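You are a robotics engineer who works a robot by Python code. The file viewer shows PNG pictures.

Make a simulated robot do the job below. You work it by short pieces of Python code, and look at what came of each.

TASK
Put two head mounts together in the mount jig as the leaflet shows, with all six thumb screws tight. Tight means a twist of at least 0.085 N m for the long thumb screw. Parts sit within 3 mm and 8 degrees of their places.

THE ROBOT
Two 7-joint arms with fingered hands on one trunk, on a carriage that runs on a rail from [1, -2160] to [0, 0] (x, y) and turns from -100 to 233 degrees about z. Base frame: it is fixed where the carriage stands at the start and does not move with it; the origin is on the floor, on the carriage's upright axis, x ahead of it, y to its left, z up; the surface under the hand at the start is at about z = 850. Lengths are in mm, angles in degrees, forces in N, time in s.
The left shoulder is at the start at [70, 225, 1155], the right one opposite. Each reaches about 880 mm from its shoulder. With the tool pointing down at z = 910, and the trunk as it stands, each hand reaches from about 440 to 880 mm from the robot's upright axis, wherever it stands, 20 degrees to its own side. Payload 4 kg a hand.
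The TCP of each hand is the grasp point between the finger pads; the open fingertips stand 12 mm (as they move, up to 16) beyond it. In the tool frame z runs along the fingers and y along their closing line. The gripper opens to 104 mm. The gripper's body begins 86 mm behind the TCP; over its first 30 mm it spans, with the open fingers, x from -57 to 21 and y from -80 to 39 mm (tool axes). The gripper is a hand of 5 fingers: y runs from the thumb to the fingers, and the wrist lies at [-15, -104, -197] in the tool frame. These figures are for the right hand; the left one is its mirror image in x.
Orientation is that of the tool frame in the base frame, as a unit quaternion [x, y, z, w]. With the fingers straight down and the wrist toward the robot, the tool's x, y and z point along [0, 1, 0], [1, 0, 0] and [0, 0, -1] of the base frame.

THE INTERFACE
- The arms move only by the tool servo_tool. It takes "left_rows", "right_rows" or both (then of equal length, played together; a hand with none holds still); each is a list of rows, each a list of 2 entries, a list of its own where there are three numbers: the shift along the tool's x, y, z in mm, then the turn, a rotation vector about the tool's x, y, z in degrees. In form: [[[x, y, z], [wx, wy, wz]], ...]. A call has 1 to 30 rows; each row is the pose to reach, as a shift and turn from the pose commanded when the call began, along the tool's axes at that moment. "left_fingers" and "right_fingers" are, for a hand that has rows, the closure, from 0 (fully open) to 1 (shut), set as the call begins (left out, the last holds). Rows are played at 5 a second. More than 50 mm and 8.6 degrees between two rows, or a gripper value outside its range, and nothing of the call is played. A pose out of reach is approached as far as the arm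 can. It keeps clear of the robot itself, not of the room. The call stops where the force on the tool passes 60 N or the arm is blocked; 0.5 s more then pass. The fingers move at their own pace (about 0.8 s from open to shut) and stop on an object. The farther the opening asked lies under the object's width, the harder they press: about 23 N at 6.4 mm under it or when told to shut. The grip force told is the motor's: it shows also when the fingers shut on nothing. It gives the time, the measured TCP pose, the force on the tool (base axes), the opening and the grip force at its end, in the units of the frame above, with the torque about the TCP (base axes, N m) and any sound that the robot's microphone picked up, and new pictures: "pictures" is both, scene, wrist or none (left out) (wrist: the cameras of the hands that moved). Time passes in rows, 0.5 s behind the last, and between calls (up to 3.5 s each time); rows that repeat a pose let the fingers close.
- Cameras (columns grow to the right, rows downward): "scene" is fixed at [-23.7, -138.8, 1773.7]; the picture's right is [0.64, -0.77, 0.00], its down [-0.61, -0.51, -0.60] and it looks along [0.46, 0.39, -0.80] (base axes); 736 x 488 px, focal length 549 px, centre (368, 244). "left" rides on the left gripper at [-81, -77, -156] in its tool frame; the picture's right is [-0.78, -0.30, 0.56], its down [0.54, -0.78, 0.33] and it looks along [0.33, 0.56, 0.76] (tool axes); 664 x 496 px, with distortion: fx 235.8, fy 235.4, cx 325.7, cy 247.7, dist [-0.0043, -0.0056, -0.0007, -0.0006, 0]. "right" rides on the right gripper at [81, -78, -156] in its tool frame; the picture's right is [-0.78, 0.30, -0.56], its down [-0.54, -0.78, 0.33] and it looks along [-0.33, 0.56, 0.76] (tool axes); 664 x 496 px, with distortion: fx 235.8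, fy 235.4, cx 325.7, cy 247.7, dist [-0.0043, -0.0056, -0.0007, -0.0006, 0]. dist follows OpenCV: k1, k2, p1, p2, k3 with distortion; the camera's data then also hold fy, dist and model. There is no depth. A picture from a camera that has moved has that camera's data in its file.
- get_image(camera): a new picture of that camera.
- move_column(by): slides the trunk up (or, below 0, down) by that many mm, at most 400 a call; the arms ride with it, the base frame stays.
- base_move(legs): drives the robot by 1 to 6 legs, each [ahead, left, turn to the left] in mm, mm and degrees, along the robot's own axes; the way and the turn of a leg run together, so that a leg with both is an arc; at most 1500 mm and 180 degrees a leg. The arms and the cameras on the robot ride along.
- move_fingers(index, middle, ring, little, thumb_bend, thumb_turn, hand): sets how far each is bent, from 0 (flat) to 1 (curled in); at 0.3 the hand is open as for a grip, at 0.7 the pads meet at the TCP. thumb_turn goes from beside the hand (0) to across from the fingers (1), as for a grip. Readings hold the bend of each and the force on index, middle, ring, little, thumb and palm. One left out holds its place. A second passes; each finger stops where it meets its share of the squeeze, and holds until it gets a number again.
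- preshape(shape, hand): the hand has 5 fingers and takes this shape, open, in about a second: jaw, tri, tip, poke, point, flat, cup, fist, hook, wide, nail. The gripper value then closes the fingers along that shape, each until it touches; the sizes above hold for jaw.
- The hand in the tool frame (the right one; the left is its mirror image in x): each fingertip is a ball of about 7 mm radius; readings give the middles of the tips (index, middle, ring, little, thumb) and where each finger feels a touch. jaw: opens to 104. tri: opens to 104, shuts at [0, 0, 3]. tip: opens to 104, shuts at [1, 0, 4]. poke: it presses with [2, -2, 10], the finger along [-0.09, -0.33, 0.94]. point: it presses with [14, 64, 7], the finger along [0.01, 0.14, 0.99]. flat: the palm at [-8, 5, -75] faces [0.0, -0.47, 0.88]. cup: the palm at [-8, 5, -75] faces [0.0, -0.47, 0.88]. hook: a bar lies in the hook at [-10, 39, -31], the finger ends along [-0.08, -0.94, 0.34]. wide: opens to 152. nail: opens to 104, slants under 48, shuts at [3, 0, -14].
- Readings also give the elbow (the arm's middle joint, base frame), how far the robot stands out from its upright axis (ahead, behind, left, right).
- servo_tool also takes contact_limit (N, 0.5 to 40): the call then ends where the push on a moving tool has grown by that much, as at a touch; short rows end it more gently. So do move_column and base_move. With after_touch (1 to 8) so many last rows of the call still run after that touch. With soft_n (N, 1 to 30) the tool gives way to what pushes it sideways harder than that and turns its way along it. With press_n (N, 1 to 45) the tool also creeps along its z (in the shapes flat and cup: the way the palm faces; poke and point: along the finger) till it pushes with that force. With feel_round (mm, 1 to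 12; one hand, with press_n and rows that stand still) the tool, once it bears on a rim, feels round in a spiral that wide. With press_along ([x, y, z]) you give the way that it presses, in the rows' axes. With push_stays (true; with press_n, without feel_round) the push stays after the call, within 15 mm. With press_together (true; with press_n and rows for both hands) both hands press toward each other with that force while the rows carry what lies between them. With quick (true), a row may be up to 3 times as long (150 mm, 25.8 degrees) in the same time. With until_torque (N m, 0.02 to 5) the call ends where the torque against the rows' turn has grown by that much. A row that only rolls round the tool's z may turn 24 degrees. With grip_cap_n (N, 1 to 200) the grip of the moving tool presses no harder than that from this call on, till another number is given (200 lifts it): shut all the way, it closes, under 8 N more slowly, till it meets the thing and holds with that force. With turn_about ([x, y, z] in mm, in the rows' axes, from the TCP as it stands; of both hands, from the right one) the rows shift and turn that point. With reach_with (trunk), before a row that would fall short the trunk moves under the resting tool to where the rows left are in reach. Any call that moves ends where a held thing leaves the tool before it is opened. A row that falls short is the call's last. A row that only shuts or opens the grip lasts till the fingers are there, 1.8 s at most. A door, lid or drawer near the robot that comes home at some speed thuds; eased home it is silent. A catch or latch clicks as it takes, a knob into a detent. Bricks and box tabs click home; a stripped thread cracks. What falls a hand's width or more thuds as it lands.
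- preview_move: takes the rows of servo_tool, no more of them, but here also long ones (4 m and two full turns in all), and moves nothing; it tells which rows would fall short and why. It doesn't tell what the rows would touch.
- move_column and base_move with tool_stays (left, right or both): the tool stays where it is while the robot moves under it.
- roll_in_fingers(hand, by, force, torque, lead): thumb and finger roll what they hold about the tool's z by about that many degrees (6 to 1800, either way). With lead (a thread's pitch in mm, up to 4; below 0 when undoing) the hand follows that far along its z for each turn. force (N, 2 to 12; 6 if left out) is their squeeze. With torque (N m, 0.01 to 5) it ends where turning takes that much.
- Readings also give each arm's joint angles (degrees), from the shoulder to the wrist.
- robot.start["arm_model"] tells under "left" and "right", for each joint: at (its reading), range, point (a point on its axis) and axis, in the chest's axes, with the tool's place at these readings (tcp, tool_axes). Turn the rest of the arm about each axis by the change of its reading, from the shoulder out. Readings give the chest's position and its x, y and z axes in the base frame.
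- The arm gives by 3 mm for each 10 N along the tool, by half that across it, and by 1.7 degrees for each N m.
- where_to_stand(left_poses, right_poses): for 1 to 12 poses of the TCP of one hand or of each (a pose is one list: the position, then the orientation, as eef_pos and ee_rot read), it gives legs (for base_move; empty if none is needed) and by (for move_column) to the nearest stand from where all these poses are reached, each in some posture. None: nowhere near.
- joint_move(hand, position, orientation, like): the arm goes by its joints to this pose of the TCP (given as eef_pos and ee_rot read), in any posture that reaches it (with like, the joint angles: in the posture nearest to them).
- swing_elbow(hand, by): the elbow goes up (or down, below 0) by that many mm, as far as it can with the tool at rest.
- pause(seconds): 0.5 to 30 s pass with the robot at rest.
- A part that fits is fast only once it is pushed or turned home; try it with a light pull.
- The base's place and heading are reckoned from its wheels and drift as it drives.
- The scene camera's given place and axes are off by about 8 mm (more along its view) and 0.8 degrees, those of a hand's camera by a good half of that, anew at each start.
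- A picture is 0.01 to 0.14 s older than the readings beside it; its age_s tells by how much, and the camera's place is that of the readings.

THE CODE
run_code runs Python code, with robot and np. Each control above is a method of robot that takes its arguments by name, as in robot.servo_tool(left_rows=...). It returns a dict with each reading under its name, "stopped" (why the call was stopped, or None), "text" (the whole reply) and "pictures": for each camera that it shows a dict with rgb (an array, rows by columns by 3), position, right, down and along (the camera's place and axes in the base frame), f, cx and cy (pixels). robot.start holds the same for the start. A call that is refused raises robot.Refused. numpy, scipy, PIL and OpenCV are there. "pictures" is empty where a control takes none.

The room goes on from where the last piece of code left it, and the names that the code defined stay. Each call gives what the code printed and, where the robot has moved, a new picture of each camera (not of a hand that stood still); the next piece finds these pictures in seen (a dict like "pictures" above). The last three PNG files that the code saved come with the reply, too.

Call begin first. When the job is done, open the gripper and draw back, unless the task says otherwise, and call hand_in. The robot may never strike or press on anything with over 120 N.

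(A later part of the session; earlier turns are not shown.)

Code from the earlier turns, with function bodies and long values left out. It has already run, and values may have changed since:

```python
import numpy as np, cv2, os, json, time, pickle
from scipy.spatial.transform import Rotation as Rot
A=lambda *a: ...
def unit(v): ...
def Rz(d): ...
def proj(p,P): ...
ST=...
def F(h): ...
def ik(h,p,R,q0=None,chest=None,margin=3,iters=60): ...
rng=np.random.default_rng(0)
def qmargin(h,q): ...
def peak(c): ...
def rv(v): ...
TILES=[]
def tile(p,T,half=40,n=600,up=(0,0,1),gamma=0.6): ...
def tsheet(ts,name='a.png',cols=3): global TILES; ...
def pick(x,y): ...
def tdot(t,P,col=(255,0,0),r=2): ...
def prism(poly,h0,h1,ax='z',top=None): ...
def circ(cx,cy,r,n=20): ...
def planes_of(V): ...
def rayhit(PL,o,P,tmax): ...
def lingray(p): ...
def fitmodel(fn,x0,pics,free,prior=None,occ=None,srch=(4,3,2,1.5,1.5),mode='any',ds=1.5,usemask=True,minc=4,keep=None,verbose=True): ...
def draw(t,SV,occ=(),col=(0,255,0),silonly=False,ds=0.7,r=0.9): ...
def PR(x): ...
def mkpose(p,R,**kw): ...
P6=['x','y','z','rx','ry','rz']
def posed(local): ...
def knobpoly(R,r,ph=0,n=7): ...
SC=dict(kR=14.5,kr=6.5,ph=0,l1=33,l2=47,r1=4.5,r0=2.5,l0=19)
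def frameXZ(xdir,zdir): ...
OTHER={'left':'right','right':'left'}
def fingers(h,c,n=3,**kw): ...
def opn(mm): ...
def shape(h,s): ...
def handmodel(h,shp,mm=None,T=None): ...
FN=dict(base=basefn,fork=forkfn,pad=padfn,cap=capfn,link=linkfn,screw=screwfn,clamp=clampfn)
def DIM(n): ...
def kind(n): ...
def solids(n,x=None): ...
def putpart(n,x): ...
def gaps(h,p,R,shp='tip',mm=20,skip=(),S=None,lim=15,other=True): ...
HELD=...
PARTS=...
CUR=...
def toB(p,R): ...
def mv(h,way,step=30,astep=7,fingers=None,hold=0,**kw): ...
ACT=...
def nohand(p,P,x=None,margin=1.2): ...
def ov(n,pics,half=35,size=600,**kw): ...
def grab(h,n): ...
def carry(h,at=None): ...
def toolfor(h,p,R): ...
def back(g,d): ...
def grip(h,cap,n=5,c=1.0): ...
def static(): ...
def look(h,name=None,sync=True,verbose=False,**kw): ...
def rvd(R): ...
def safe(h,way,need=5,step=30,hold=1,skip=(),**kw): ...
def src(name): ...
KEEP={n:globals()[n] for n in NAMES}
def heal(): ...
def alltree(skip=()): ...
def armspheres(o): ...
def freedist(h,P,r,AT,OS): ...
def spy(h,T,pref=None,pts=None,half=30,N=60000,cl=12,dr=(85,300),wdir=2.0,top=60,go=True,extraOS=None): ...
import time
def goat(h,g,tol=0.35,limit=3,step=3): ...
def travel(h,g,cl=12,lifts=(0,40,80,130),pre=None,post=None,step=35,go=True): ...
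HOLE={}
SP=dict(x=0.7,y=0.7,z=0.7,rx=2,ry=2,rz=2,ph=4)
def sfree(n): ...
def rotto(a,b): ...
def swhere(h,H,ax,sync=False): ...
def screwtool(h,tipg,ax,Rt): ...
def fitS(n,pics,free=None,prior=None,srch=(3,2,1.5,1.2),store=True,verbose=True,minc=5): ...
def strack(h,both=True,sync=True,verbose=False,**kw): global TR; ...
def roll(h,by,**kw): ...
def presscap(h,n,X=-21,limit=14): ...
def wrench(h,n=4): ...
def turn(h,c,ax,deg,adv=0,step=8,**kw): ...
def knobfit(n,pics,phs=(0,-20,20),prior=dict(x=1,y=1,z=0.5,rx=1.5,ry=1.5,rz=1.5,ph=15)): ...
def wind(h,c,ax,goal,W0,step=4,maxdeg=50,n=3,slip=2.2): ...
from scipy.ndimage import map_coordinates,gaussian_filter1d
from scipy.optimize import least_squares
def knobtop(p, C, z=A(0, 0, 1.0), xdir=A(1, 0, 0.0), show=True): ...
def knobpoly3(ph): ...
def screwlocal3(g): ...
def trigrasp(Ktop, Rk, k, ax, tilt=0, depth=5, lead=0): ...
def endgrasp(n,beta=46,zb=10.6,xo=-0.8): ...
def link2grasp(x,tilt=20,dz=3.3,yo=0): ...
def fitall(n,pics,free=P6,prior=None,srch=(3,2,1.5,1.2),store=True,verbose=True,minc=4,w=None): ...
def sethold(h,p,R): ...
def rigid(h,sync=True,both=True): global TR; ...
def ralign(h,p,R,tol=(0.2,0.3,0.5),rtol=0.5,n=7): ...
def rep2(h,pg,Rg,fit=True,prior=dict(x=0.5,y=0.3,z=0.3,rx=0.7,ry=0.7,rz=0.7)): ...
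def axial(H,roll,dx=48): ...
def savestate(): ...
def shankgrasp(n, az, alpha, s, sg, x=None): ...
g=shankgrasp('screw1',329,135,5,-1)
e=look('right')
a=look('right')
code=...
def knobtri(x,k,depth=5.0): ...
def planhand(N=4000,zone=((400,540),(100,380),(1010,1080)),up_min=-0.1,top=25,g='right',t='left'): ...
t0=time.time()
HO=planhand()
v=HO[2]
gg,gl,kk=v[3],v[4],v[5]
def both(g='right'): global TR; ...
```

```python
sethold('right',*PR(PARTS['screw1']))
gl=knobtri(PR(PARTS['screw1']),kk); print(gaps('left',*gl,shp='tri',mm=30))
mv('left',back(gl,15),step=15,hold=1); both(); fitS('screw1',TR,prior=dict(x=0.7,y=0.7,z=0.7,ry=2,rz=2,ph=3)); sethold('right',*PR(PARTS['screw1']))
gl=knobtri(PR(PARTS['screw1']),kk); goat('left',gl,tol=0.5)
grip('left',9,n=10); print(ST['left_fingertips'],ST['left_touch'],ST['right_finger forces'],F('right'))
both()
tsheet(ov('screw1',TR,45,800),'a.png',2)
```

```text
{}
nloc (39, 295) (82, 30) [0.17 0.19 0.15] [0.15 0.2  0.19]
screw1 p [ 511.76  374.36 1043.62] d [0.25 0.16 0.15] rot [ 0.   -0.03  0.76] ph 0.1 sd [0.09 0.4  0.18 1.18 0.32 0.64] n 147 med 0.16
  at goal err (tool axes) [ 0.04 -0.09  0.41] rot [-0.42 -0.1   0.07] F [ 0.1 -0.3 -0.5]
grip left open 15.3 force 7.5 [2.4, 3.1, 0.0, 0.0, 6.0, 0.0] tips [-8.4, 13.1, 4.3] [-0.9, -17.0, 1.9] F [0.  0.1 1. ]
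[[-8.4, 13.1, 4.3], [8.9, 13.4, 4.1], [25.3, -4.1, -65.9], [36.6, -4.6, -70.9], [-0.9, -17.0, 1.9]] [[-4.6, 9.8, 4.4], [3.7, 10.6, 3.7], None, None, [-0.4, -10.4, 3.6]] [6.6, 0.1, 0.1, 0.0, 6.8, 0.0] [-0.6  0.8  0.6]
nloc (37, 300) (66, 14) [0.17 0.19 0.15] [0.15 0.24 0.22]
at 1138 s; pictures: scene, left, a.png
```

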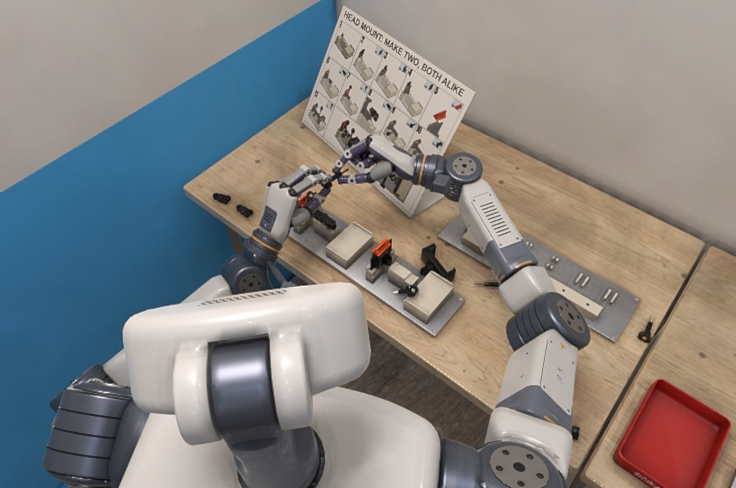

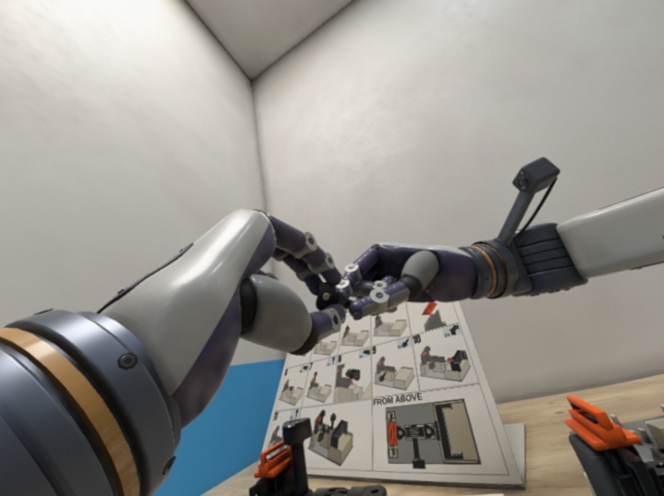

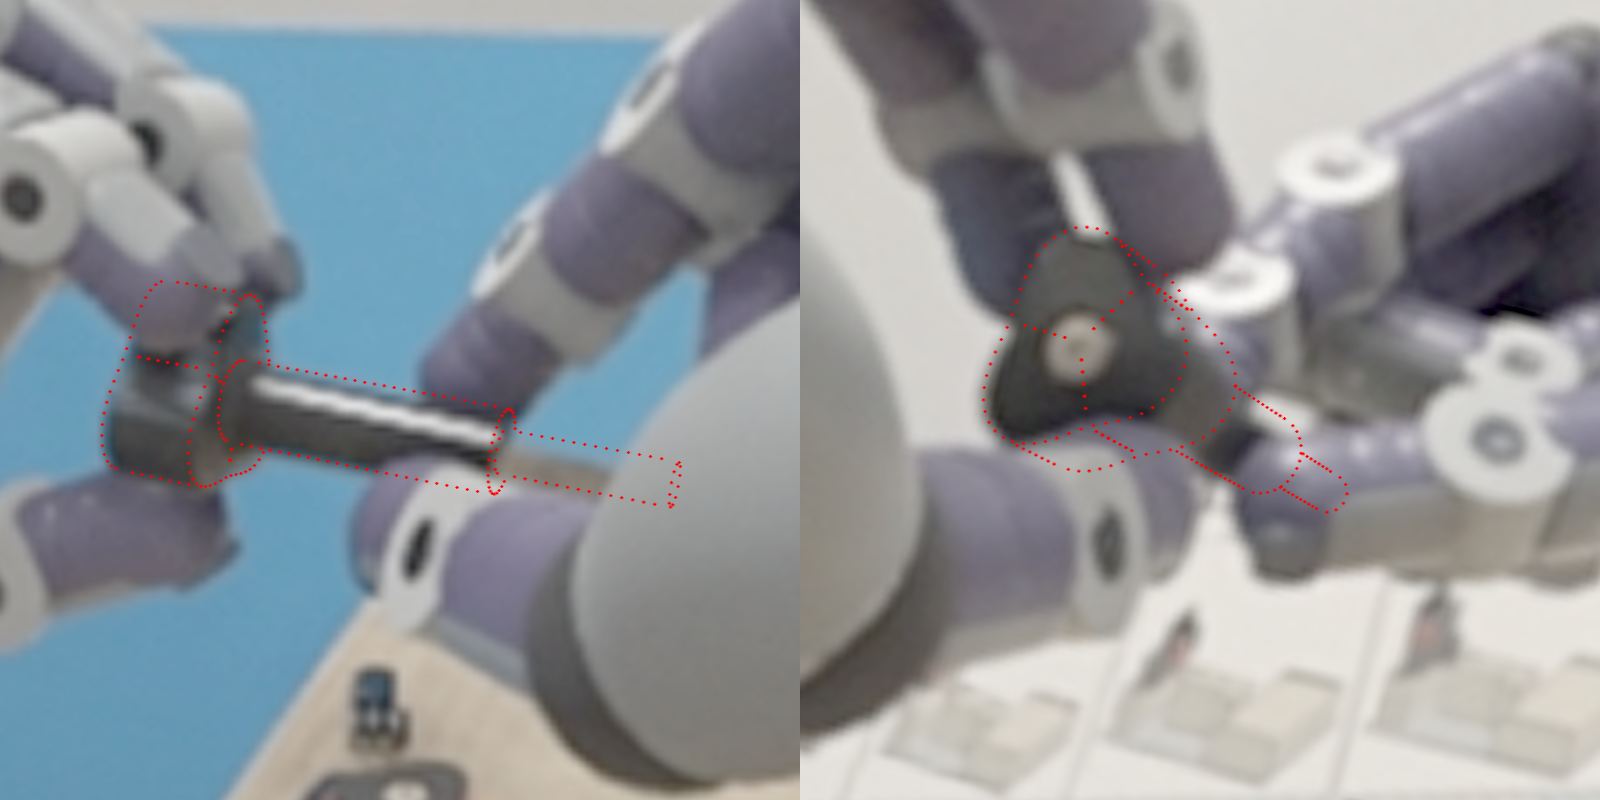

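```python
grab('left','screw1'); HELD.pop('right'); fingers('right',opn(16),3); fingers('right',opn(26),2)
mv('right',back(CUR['right'],20),step=6); mv('right',back(CUR['right'],20),step=15,hold=1)
SPH_=dict(x=0.7,y=0.7,z=0.7,ry=3,rz=3,ph=3)
p,R=strack('left',verbose=True,prior=SPH_); print(HELD['left'],ST['left_finger forces'])
Hh=HOLE['L2']; XM=A(-1.,0,0)
for ro in (180,-150,-120,-90,-60,-30,0):
    gt=screwtool('left',Hh+XM*8,XM,axial(Hh,ro)[1]); g2=(gt[0]+A(26,0,0),gt[1]); q,e,_=ik('left',*toB(*g2),margin=5)
    print(ro,'%.3f'%e,qmargin('left',q).min().round(),q.round(),gaps('left',*g2,shp='tri',mm=30,lim=25,other=False))
tsheet(ov('screw1',TR,45,800),'a.png',2)
```

```text
screw1 p [ 511.86  375.97 1042.51] d [ 0.15  1.74 -1.09] rot [0.   0.23 0.56] ph -0.7 sd [0.15 0.15 0.08 1.74 0.29 0.34] n 157 med 0.31
('screw1', array([ 1.79, -0.99, 41.13]), array([[-0.86, -0.52, -0.01],
       [-0.52,  0.86,  0.01],
       [ 0.01,  0.01, -1.  ]])) [3.9, 4.5, 0.0, 0.0, 7.6, 0.0]
180 0.000 55.0 [ 18.  38. -49.  89.  47.  53.  -8.] {'room': (14.6, [0, -35, -53]), 'static': (14.3, [0, -30, -13])}
-150 0.000 57.0 [ 26.  45. -55.  87.  31.  52. -16.] {'room': (18.8, [0, -35, -53]), 'static': (17.2, [0, -30, -13])}
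-120 0.000 54.0 [ 33.  51. -61.  90.  16.  45. -24.] {'static': (14.0, [0, -23, 3]), 'baseA': (21.4, [0, -23, 3])}
-90 0.000 48.0 [ 43.  57. -68.  96.  -1.  33. -29.] {'static': (12.6, [-8, 30, -6]), 'baseA': (18.3, [0, -23, 3])}
-60 0.000 39.0 [ 61.  61. -86. 105. -26.  16. -23.] {'static': (13.1, [8, 30, -6]), 'baseA': (20.3, [0, -23, 3])}
-30 0.000 5.0 [ 107.   49. -142.  114.  -44.  -12.   -9.] {'room': (13.6, [-8, 39, -35]), 'static': (9.5, [-8, 33, -9])}
0 0.401 5.0 [  4. -18. -14. 122. 159.  79. -16.] {'room': (12.8, [8, 39, -35]), 'static': (9.8, [8, 33, -9])}
at 1143 s; pictures: scene, right, a.png
```

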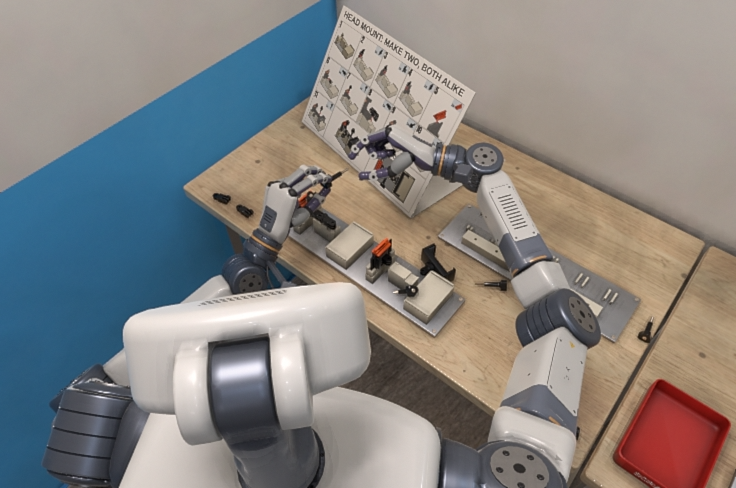

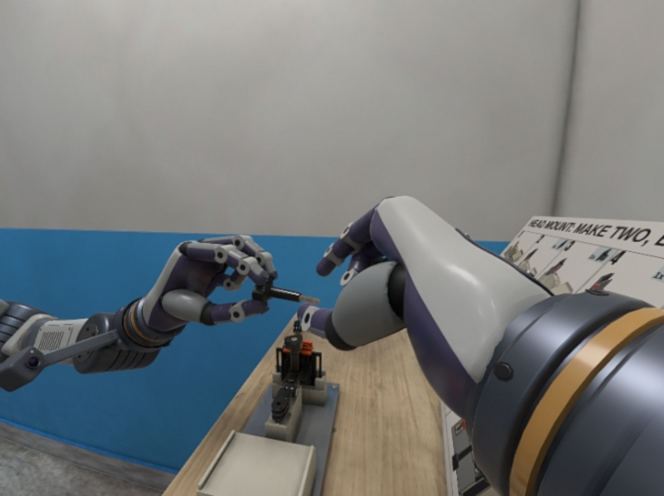

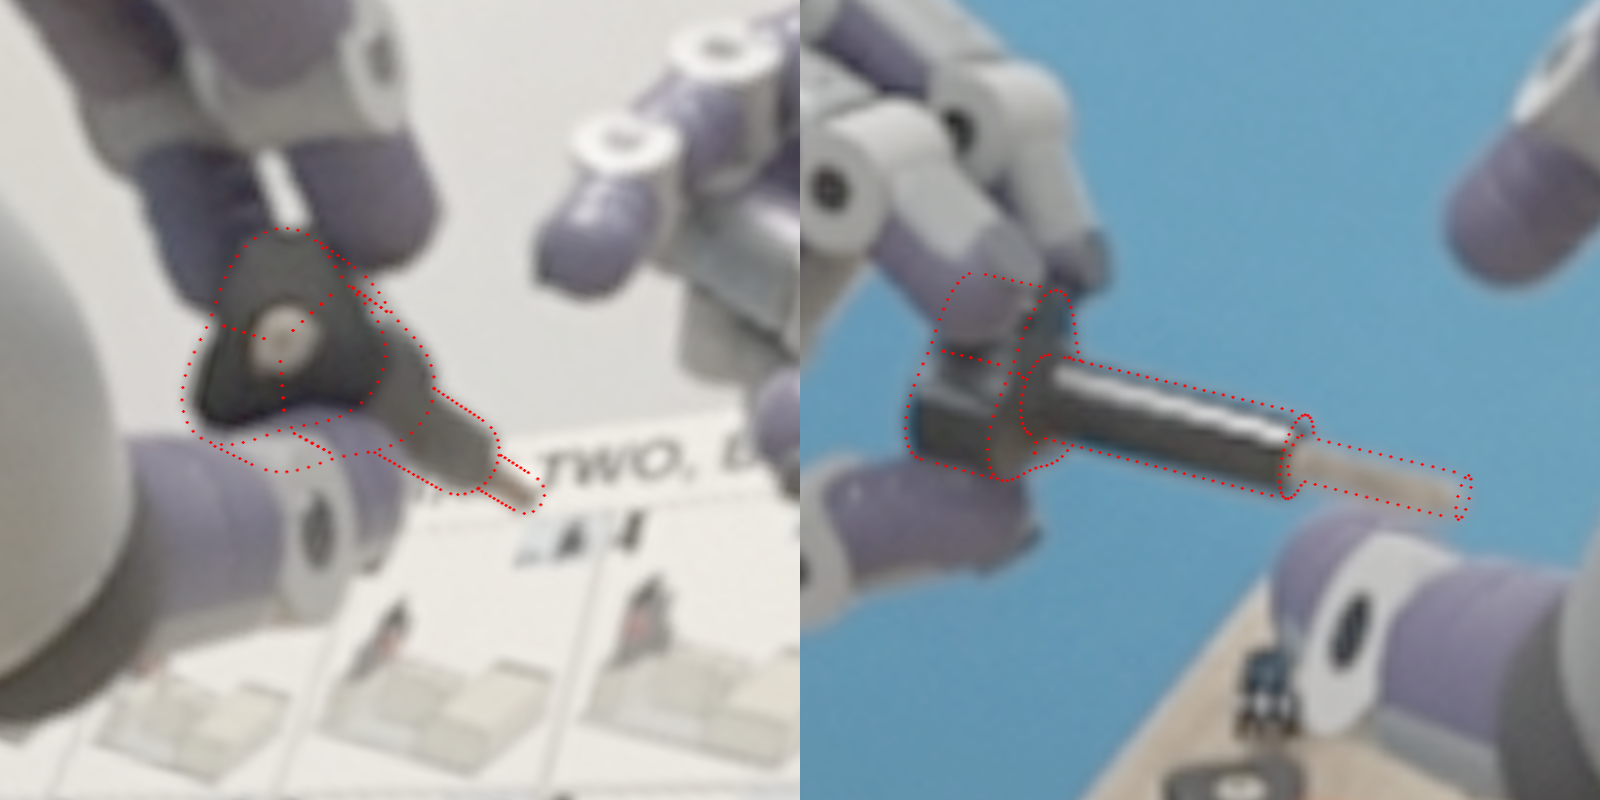

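```python
gt=screwtool('left',Hh+XM*8,XM,axial(Hh,140)[1])
safe('right',[back(CUR['right'],40),(A(560,260,1100),CUR['right'][1])],need=8)
shape('right','fist')
safe('left',[CUR['left'][0]+A(-70,0,0),(gt[0]+A(-40,0,50),gt[1]),back(gt,15),gt],need=4,step=25)
print(ST['left_joint angles'],ST['left_finger forces'])
b=spy('right',Hh+XM*12,[(0,-0.3,1)],pts=[Hh+XM*2,Hh+XM*25],N=30000,half=35,dr=(100,260))
swhere('left',Hh,XM,sync=True)
def showH(n,pics,H,ax,half=30,size=800,off=12):
    ts=ov(n,pics,half,size,T=H+ax*off); E=frameXZ(np.cross(ax,[0.3,1,0.2]),ax); th=np.linspace(0,6.28,20)
    for t in ts: tdot(t,H+2.7*np.cos(th)[:,None]*E[:,0]+2.7*np.sin(th)[:,None]*E[:,1],(0,255,0),0.9)
    return ts
tsheet(showH('screw1',TR,Hh,XM,38,800,20),'a.png',2)
```

```text
path {} ik 0.000 qmargin 20 forearm 89 [ 63.  31. -48.  68. 144. -62. -40.]
 path {'static': (5.3, [3, -3, 60], [409, 409, 913]), 'link1': (8.0, [3, 1, 60], [409, 409, 913]), 'link4': (9.9, [0, -2, 60], [409, 409, 913])} ik 0.000 qmargin 24 forearm 150 [  3.  30. -36. 101.  68.  45.  -3.]
[2.3, 30.0, -35.2, 101.6, 67.3, 44.7, -2.0] [3.7, 4.7, 0.0, 0.1, 7.1, 0.0]
 spy right dir [-0.1  -0.51  0.86] dist 102 res 3.13 clear 14 q [ 76.  11. -91.  68.  40. -40.  51.]
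  err 1.6 nloc (110, 258) [0.04 0.04 0.05]
 tip-H [-8.75  1.06  0.42] tilt [ 0.   -0.42  0.65] n 64 med 0.20 F [0.2 0.4 0.8] cmd-act [0. 0. 0.]
at 1152 s; pictures: scene, right, left, a.png
```

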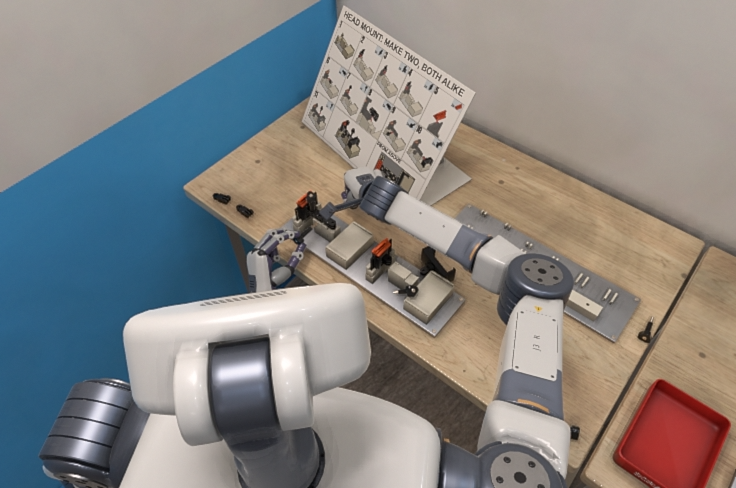

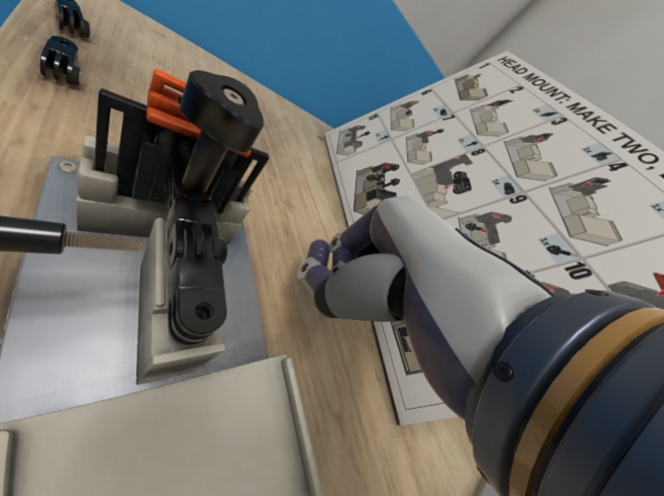

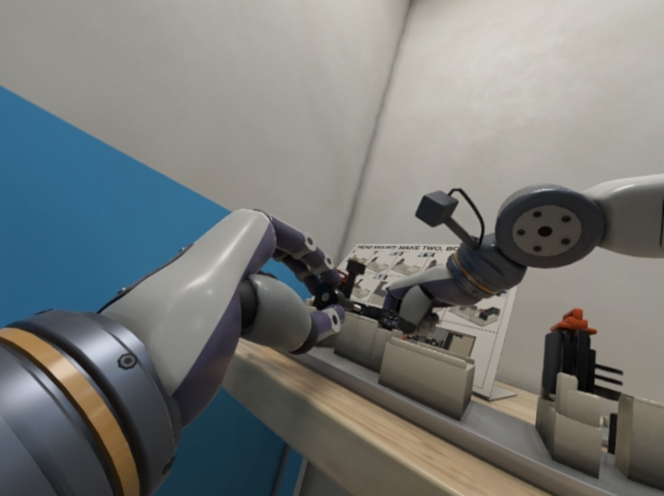

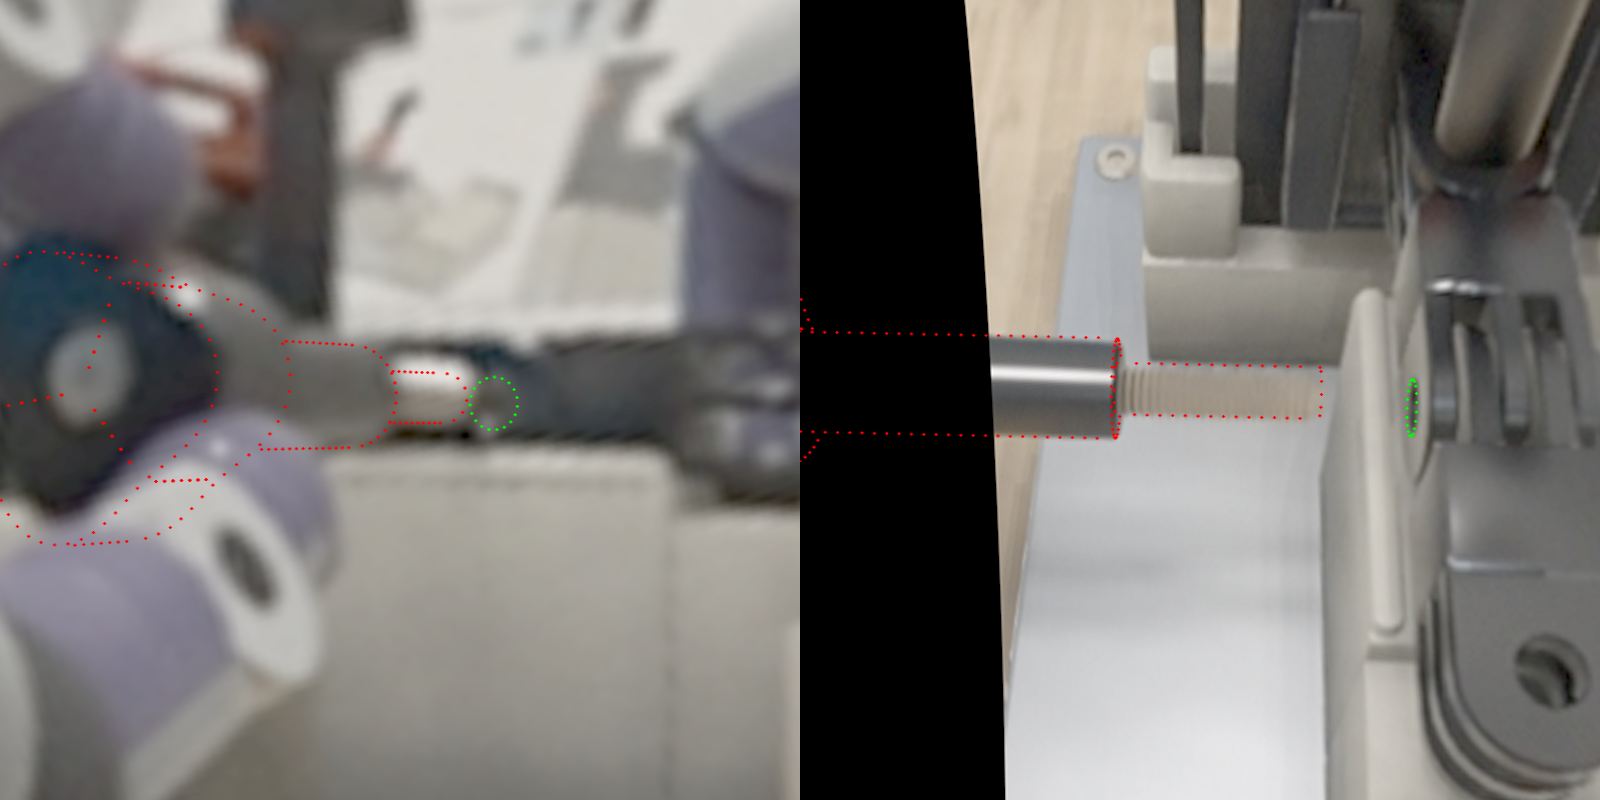

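```python
def screwlocal4(g): return [prism(knobpoly(12.5,5.7,g['ph']),g['l1'],g['l2']),prism(circ(0,0,g['r1'],16),0,g['l1']),prism(circ(0,0,g['r0'],12),-g['l0'],0),prism(circ(0,0,3.55,16),g['l2'],g['l2']+0.05)]
FN['screw']=posed(screwlocal4); SC['r1']=4.7
code=r'''
def fitS(n,pics,free=None,prior=None,srch=(3,2,1.5,1.2),store=True,verbose=True,minc=5):
    p0,Ra=PR(PARTS[n]); x0=mkpose(p0,Ra,**DIM(n)); free=free or sfree(n)
    occ=static()+[V for m in PARTS if m!=n and np.linalg.norm(PR(PARTS[m])[0]-p0)<130 for V in solids(m)]
    dark=[planes_of(V) for m in PARTS if m!=n and kind(m)!='cap' and np.linalg.norm(PR(PARTS[m])[0]-p0)<160 for V in solids(m)]
    def kp(p,P,x):
        o,R=PR(x); L=(P-o)@R; t=L[:,2]; dk=rayhit([(N,d+0.6) for N,d in dark],p['position'],P,1e9) if dark else np.zeros(len(P),bool)
        return nohand(p,P)&(t>-16)&((t<-1)|~dk)
    def disc(p,x):
        o,R=PR(x); C=o+R[:,2]*(SC['l2']-0.3); d=unit(p['position']-C)
        if d@R[:,2]<0.45 or not nohand(p,C[None],margin=3)[0]: return None
        s=np.arange(-7,7.01,0.2); P=C+s[None,:,None]*R[:,0]+s[:,None,None]*R[:,1]; uv=proj(p,P)
        if uv.min()<2 or uv[...,0].max()>660 or uv[...,1].max()>492: return None
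        im=map_coordinates(lingray(p).mean(2),[uv[...,1],uv[...,0]],order=1); k=np.hypot(*np.meshgrid(s,s)); r=np.hypot(*np.meshgrid(s[12:-12],s[12:-12]))
        c=cv2.matchTemplate(im.astype(np.float32),cv2.GaussianBlur((r<3.55).astype(np.float32),(0,0),2.5),cv2.TM_CCOEFF_NORMED); pk=peak(c)
        if pk is None or pk[1]<0.7: return None
        e=(pk[0]-12)*0.2; return proj(p,C+e[0]*R[:,0]+e[1]*R[:,1])
    global XRES
    obs=[(p,disc(p,x0)) for p in pics]; obs=[o for o in obs if o[1] is not None]
    def xres(y):
        o,R=PR(y); return np.concatenate([(proj(p,o+R[:,2]*(SC['l2']-0.3))-uv)*4 for p,uv in obs]+[np.zeros(0)])
    XRES=xres
    try: x=fitmodel(posed(lambda g:screwlocal4(g)[:3]),x0,pics,list(free),prior=prior or {k:SP[k] for k in free},occ=occ,srch=srch,mode='sil',ds=1,usemask=False,keep=kp,verbose=False,minc=minc)
    finally: XRES=None
    p,R=PR(x)
    if verbose: print(n,'p',p,'d',p-p0,'rot',A(x['rx'],x['ry'],x['rz']),'ph %.1f'%x['ph'],'sd',A(list(x['_sd'].values())),'n',x['_n'],'med %.2f'%x['_med'],'disc',xres(x)/4)
    if store: putpart(n,x)
    return x
XRES=None
'''
s=open('/workdir/lib27.py').read().split('def fitS')[0]
s=s.replace("""            return np.concatenate([((proj(p,W[a]*(1-T)+W[b]*T)-uv)*n2).sum(1)*w for p,a,b,T,uv,n2,w in ob])""","""            return np.concatenate([((proj(p,W[a]*(1-T)+W[b]*T)-uv)*n2).sum(1)*w for p,a,b,T,uv,n2,w in ob]+([np.tile(XRES(y)/4,16)] if XRES else []))""")
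open('/workdir/lib31.py','w').write(s+code); exec(s+code); KEEP['fitmodel']=fitmodel
for i in range(3): strack('left',verbose=True,prior=dict(x=0.7,y=1,z=1,ry=2,rz=2,ph=3))
swhere('left',Hh,XM,sync=True); print(HELD['left'][1],HELD['left'][2][:,2])
tsheet(showH('screw1',TR,Hh,XM,38,800,20),'a.png',2)
```

```text
screw1 p [449.44 411.13 911.32] d [-0.02  0.34 -0.65] rot [0.   2.57 1.14] ph 0.0 sd [0.04 0.08 0.11 3.   0.18 0.17] n 106 med 0.16 disc [0.14 0.16]
screw1 p [449.44 411.14 911.3 ] d [ 0.02  0.02 -0.03] rot [0.   0.05 0.02] ph 0.0 sd [0.04 0.08 0.11 3.   0.18 0.17] n 106 med 0.15 disc [0.15 0.15]
screw1 p [449.43 411.15 911.3 ] d [ 0.01 -0.   -0.01] rot [ 0.    0.01 -0.01] ph 0.0 sd [0.04 0.08 0.11 3.   0.18 0.17] n 106 med 0.16 disc [0.16 0.16]
 tip-H [-8.75  1.78 -1.14] tilt [0.   2.21 1.79] n 106 med 0.16 F [0.2 0.4 0.8] cmd-act [0. 0. 0.]
[ 3.84 -1.17 41.3 ] [-0.06  0.01 -1.  ]
at 1152 s; pictures: a.png
```

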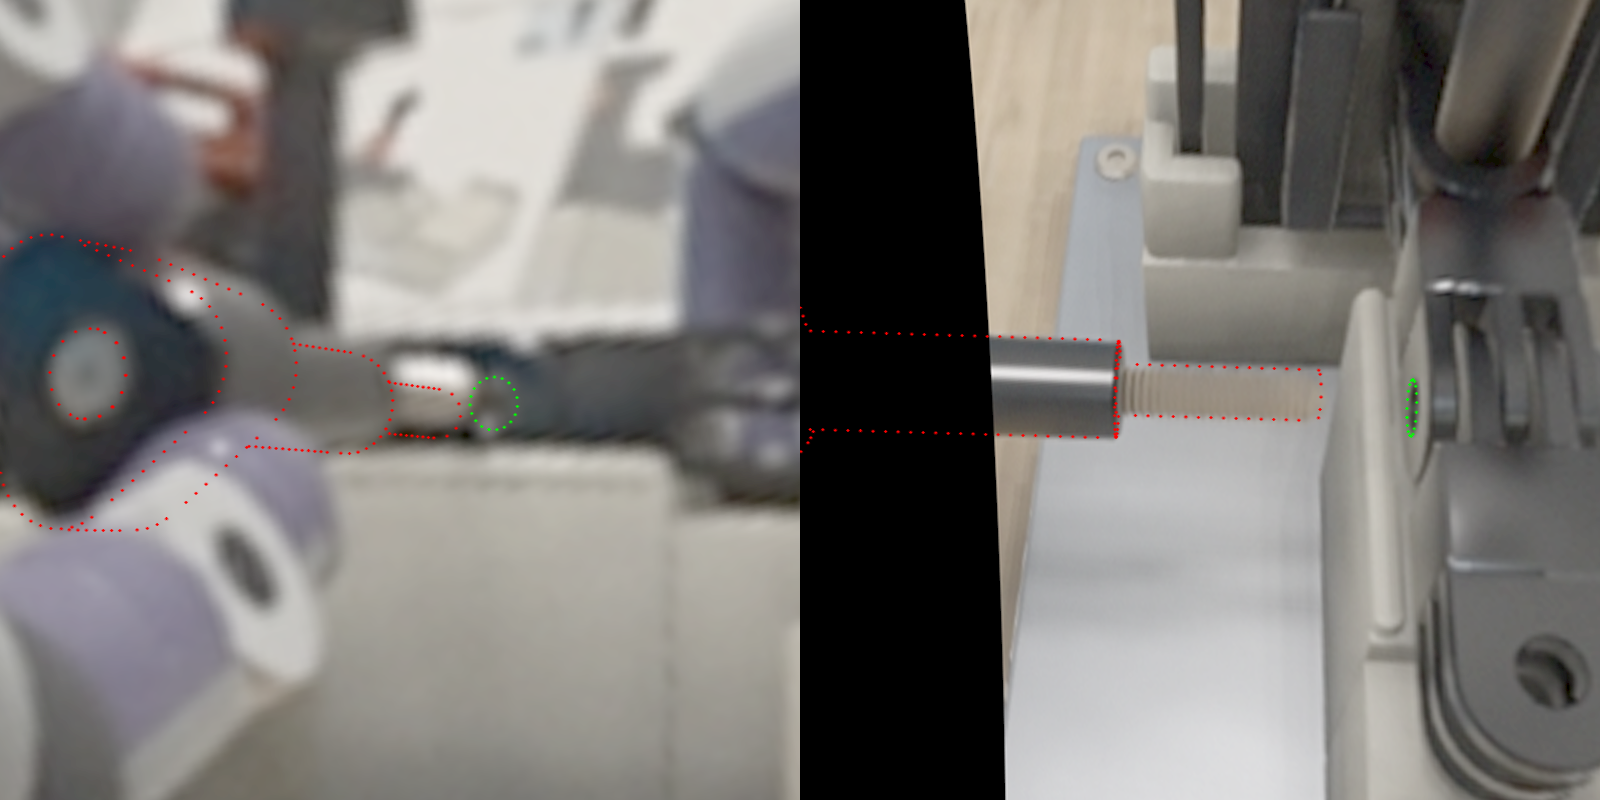

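```python
code=r'''
def axisobs(p,x,PLo,sr=2.5):
    o,R=PR(x); ax=R[:,2]; out=[]; G=np.sqrt(lingray(p)*150+100); s=np.arange(-9,9.01,0.1)
    for t0,rad in [(t,2.55) for t in np.arange(-15,-2,1.5)]+[(t,SC['r1']) for t in np.arange(2.5,30,2.)]:
        c=o+ax*t0; d=unit(c-p['position']); e=unit(np.cross(ax,d)); E=np.array([c-e*(rad+0.8),c+e*(rad+0.8)])
        if not nohand(p,E).all() or rayhit(PLo,p['position'],E,0.985).any(): continue
        if rayhit([planes_of(V) for V in posed(screwlocal4)(x)[:(2 if t0<0 else 1)]],p['position'],E,1e9).any(): continue
        uv=proj(p,c+s[None,:,None]*e+A(-0.7,0,0.7)[:,None,None]*ax)
        if uv.min()<2 or uv[...,0].max()>661 or uv[...,1].max()>493: continue
        ppm=np.linalg.norm(uv[1,-1]-uv[1,0])/18
        g=np.array([gaussian_filter1d(map_coordinates(G[...,k],[uv[...,1],uv[...,0]],order=1).mean(0),6/ppm,order=1)*10/ppm for k in range(3)]); m=np.sqrt((g**2).mean(0)); best=None
        for w in np.arange(rad-0.3,rad+0.35+0.5/ppm,0.1):
            k=int(round(w*10)); i=np.arange(90-int(sr*10),91+int(sr*10)); sc_=np.sqrt(m[i-k]*m[i+k]); j=sc_.argmax()
            if 0<j<len(i)-1 and (best is None or sc_[j]>best[0]): best=(sc_[j],s[i[j]],min(m[i[j]-k],m[i[j]+k]))
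        if best is None or best[2]<2.5: continue
        q=proj(p,c+best[1]*e); tg=unit2(proj(p,c+ax)-proj(p,c)); out.append((t0,q,A(-tg[1],tg[0]),min(1,best[2]/10)**0.5*1.3))
    return out
def unit2(v): return v/np.linalg.norm(v)
def discobs(p,x):
    o,R=PR(x); C=o+R[:,2]*(SC['l2']-0.3); d=unit(p['position']-C)
    if d@R[:,2]<0.45 or not nohand(p,C[None],margin=3)[0]: return None
    s=np.arange(-7,7.01,0.2); P=C+s[None,:,None]*R[:,0]+s[:,None,None]*R[:,1]; uv=proj(p,P)
    if uv.min()<2 or uv[...,0].max()>660 or uv[...,1].max()>492: return None
    im=map_coordinates(lingray(p).mean(2),[uv[...,1],uv[...,0]],order=1); r=np.hypot(*np.meshgrid(s[12:-12],s[12:-12]))
    pk=peak(cv2.matchTemplate(im.astype(np.float32),cv2.GaussianBlur((r<3.55).astype(np.float32),(0,0),2.5),cv2.TM_CCOEFF_NORMED))
    if pk is None or pk[1]<0.7: return None
    e=(pk[0]-12)*0.2; return proj(p,C+e[0]*R[:,0]+e[1]*R[:,1])
def fitS(n,pics,free=None,prior=None,srch=(2.5,1.5,1.2),store=True,verbose=True,minc=5):
    global XRES
    p0,Ra=PR(PARTS[n]); x0=mkpose(p0,Ra,**DIM(n)); free=free or sfree(n); prior=prior or {k:SP[k] for k in free}
    near=[m for m in PARTS if m!=n and np.linalg.norm(PR(PARTS[m])[0]-p0)<140]; occ=static()+[V for m in near for V in solids(m)]; PLo=[planes_of(V) for V in occ]
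    dark=[planes_of(V) for m in near if kind(m)!='cap' for V in solids(m)]
    def kp(p,P,x):
        o,R=PR(x); L=(P-o)@R; t=L[:,2]; dk=rayhit([(N,d+0.6) for N,d in dark],p['position'],P,1e9) if dark else np.zeros(len(P),bool)
        return nohand(p,P)&((t>32)|(abs(t)<0.05))&~dk
    x=x0
    for rnd in range(2):
        D=[(p,discobs(p,x)) for p in pics]; D=[o for o in D if o[1] is not None]; AX=[(p,axisobs(p,x,PLo,3 if rnd==0 else 1.5)) for p in pics]; AX=[(p,*[np.array(c) for c in zip(*a)]) for p,a in AX if a]
        def xres(y):
            o,R=PR(y); return np.concatenate([np.tile(proj(p,o+R[:,2]*(SC['l2']-0.3))-uv,12) for p,uv in D]+[np.tile(((proj(p,o+t[:,None]*R[:,2])-q)*nn).sum(1)*w,2) for p,t,q,nn,w in AX]+[np.zeros(0)])
        if rnd==0 and len(xres(x)):
            fr=[k for k in free if k!='ph']; v=least_squares(lambda v:np.r_[xres(dict(x0,**dict(zip(fr,v))))/0.5,(v-[x0[k] for k in fr])/[prior[k] for k in fr]],[x0[k] for k in fr],loss='soft_l1').x; x=dict(x0,**dict(zip(fr,v)))
    XRES=xres
    try: x=fitmodel(posed(lambda g:screwlocal4(g)[:3]),x0,pics,list(free),prior=prior,occ=occ,srch=srch,mode='sil',ds=1.5,usemask=False,keep=kp,verbose=False,minc=minc,xinit=x)
    finally: XRES=None
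    p,R=PR(x)
    if verbose: print(n,'p',p,'d',p-p0,'rot',A(x['rx'],x['ry'],x['rz']),'ph %.1f'%x['ph'],'sd',A(list(x['_sd'].values())),'n',x['_n'],'med %.2f'%x['_med'],'axis obs',[len(a[1]) for a in AX],'disc',len(D),'xres %.2f'%np.sqrt(np.mean(xres(x)**2)))
    if store: putpart(n,x)
    return x
XRES=None
'''
s=open('/workdir/lib31.py').read().split('def fitS')[0]
s=s.replace("[np.tile(XRES(y)/4,16)] if XRES","[XRES(y)] if XRES").replace("keep=None,verbose=True):\n    x=dict(x0)","keep=None,verbose=True,xinit=None):\n    x=dict(xinit or x0)")
open('/workdir/lib32.py','w').write(s+code); exec(s+code); KEEP['fitmodel']=fitmodel
for i in range(3): strack('left',verbose=True,prior=dict(x=0.7,y=1,z=1,ry=2,rz=2,ph=3))
swhere('left',Hh,XM,sync=True); print(HELD['left'][1],HELD['left'][2][:,2])
tsheet(showH('screw1',TR,Hh,XM,38,800,20),'a.png',2)
```

```text
screw1 p [448.85 411.55 910.66] d [-0.59  0.42 -0.63] rot [ 0.   -0.19  0.62] ph 0.0 sd [0.18 0.18 0.28 3.   1.33 0.86] n 40 med 0.12 axis obs [6, 13] disc 0 xres 0.39
screw1 p [448.06 411.59 910.59] d [-0.78  0.03 -0.08] rot [ 0.   -0.41 -0.28] ph 0.0 sd [0.17 0.18 0.29 3.   1.35 0.87] n 39 med 0.11 axis obs [6, 13] disc 0 xres 0.30
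screw1 p [447.97 411.6  910.59] d [-0.1   0.   -0.01] rot [ 0.   -0.22 -0.06] ph 0.0 sd [0.16 0.19 0.3  3.   1.38 0.89] n 39 med 0.09 axis obs [6, 13] disc 0 xres 0.37
 tip-H [-10.45   2.32  -1.56] tilt [0.   1.18 1.92] n 37 med 0.11 F [0.2 0.4 0.8] cmd-act [0. 0. 0.]
[ 4.69 -1.44 39.58] [-0.05 -0.   -1.  ]
at 1152 s; pictures: a.png
```

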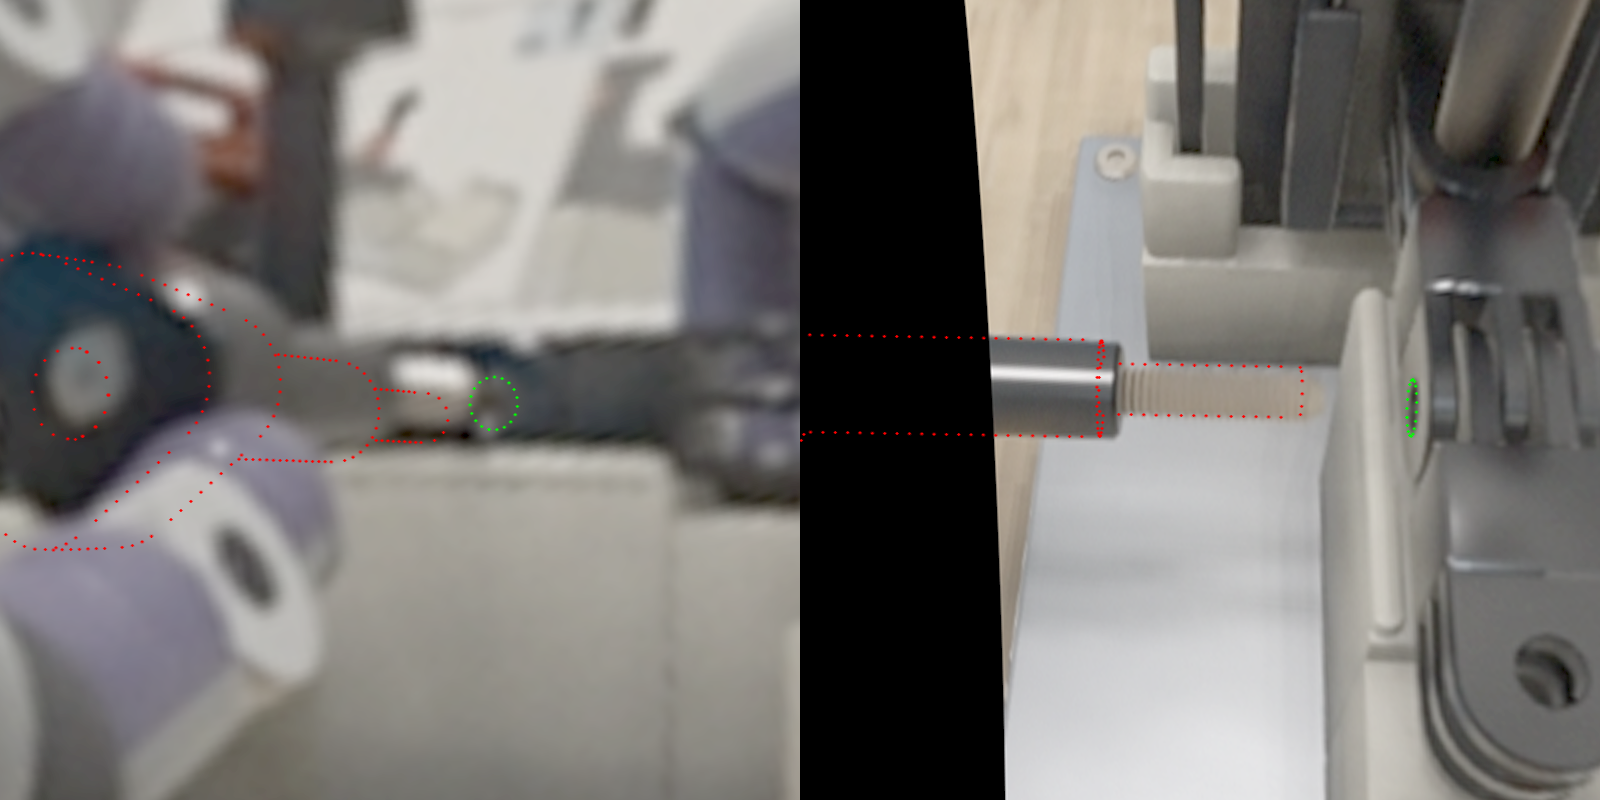

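```python
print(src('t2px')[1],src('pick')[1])
def fitpicks(n,picks,prior=dict(x=3,y=3,z=3,rx=5,ry=5,rz=5)):
    # picks: (tile index, col, row, distance along the screw axis from the shoulder); sheet pixels
    p0,Ra=PR(PARTS[n]); ts,cols=TILES; ob=[]
    for i,u,v,s in picks:
        t=ts[i]; u-=t['n']*(i%cols); v-=t['n']*(i//cols); P=t['T']+(t['r']*(u-t['n']/2)+t['dn']*(v-t['n']/2))*2*t['half']/t['n']; ob.append((t['p'],proj(t['p'],P),s))
    def f(v):
        R=rv(np.radians(v[3:]))@Ra; return np.r_[np.concatenate([(proj(p,p0+v[:3]+R[:,2]*s)-uv)/0.4 for p,uv,s in ob]),v/A(*[prior[k] for k in P6])]
    s=least_squares(f,np.zeros(6)); v=s.x; print(' picks res px',(s.fun[:-6]*0.4).round(1)); return p0+v[:3],rv(np.radians(v[3:]))@Ra
p,R=fitpicks('screw1',[(0,92,375,42.7),(0,462,390,-18),(1,1118,390,0),(1,1322,396,-19.3),(1,995,386,12)])
sethold('left',p,R); print(p-R[:,2]*19.3-Hh,rvd(rotto(XM,R[:,2])),HELD['left'][1],HELD['left'][2][:,2],TR[0]['nloc'],TR[0]['lsd'],TR[0]['vp']-TR[0]['fp'])
ts=showH('screw1',TR,Hh,XM,38,800,20); draw(ts[0],solids('link1')+solids('link4'),col=(255,255,0),ds=2); tsheet(ts,'a.png',2)
```

```text
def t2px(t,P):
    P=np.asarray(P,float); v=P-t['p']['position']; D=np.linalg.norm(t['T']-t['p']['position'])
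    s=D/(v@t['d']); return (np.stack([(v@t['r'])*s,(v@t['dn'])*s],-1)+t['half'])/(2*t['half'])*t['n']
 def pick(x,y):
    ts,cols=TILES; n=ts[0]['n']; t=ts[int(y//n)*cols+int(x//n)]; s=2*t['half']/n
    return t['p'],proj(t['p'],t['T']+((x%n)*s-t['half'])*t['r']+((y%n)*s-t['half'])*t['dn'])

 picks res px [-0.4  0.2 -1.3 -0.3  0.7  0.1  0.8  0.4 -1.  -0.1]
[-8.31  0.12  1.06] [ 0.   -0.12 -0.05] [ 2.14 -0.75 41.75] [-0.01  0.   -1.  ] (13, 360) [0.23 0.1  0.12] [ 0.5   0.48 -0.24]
at 1152 s; pictures: a.png
```

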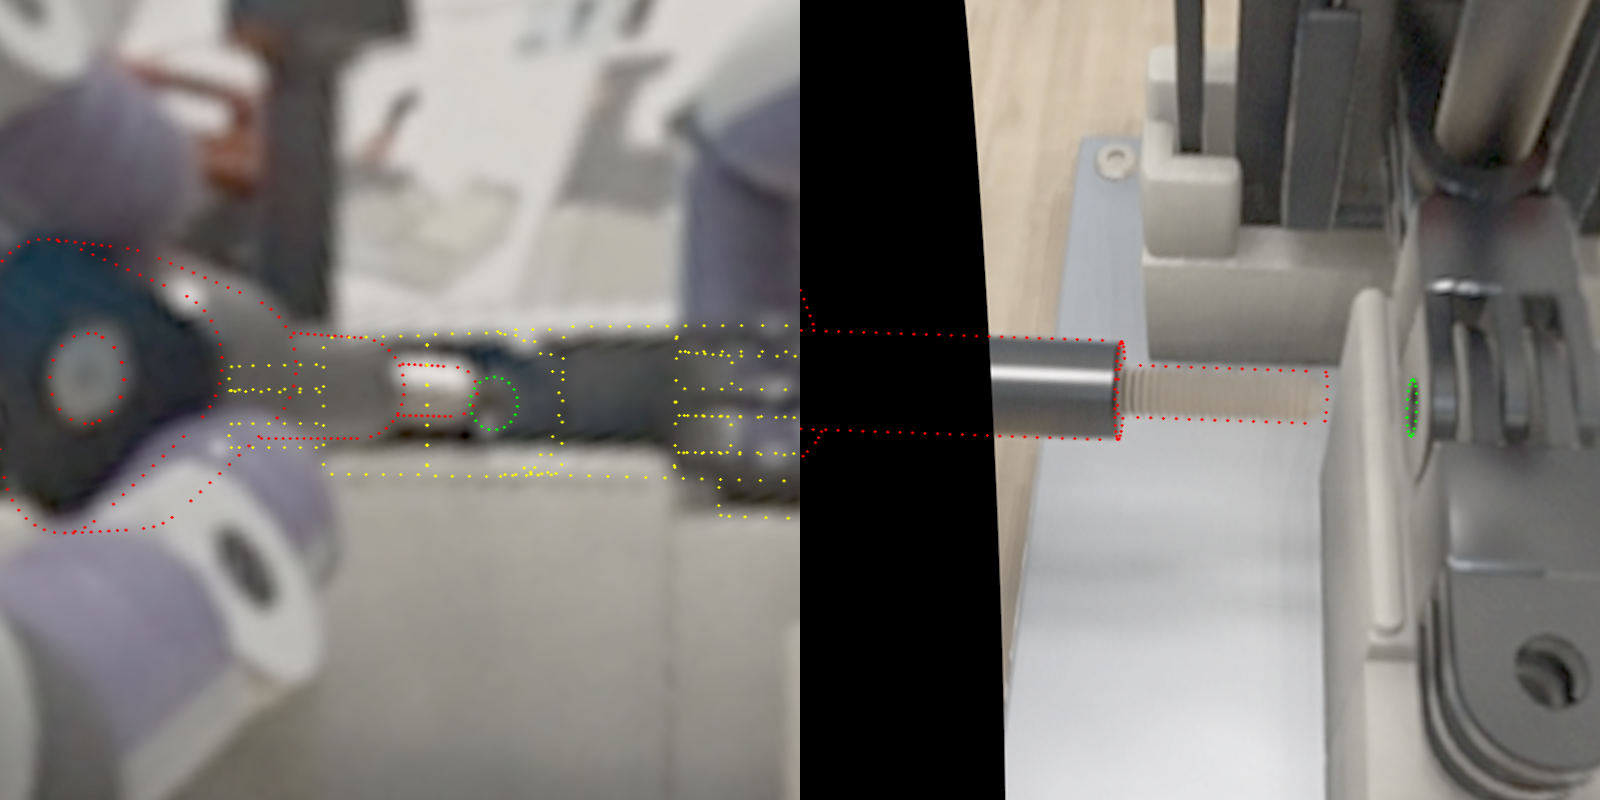

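```python
code=r'''
def fitpicks(n,picks,prior=dict(x=3,y=3,z=3,rx=5,ry=5,rz=5)):
    p0,Ra=PR(PARTS[n]); ob=[pick(u,v)+(s,) for u,v,s in picks]
    def f(v):
        R=rv(np.radians(v[3:]))@Ra; return np.r_[np.concatenate([(proj(p,p0+v[:3]+R[:,2]*s)-uv)/0.4 for p,uv,s in ob]),v/A(*[prior[k] for k in P6])]
    s=least_squares(f,np.zeros(6)); v=s.x; print(' picks res px',(s.fun[:-6]*0.4).round(1)); return p0+v[:3],rv(np.radians(v[3:]))@Ra
def tipnow(h,H,ax,both=True):
    p,R=rigid(h,sync=False,both=both); e=p-R[:,2]*SC['l0']-H; print(' tip-H',e,'tilt',rvd(rotto(ax,R[:,2])),'F',F(h),'cmd-act',CUR[h][0]-ACT[h][0]); return e
def tipalign(h,tipg,ax,tol=0.25,n=5):
    p,R=rigid(h,both=False); R2=rotto(R[:,2],ax)@R; mv(h,toolfor(h,tipg+ax*SC['l0'],R2),step=6,astep=3,hold=2)
    for i in range(n):
        p,R=rigid(h,sync=False,both=False); e=tipg-(p-R[:,2]*SC['l0']); e-=ax*(e@ax)
        if np.linalg.norm(e)<tol: break
        mv(h,CUR[h][0]+e*0.7,hold=2)
'''
open('/workdir/lib33.py','w').write(code); exec(code)
tipalign('left',Hh+XM*1.5,XM); tipnow('left',Hh,XM)
tsheet(showH('screw1',TR,Hh,XM,22,800,8),'a.png',2)
```

```text
tip-H [-2.21 -0.05  0.25] tilt [ 0.   -0.11 -0.07] F [-0.5  0.6  0.7] cmd-act [ 0.72 -0.75  0.36]
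at 1155 s; pictures: scene, left, a.png
```

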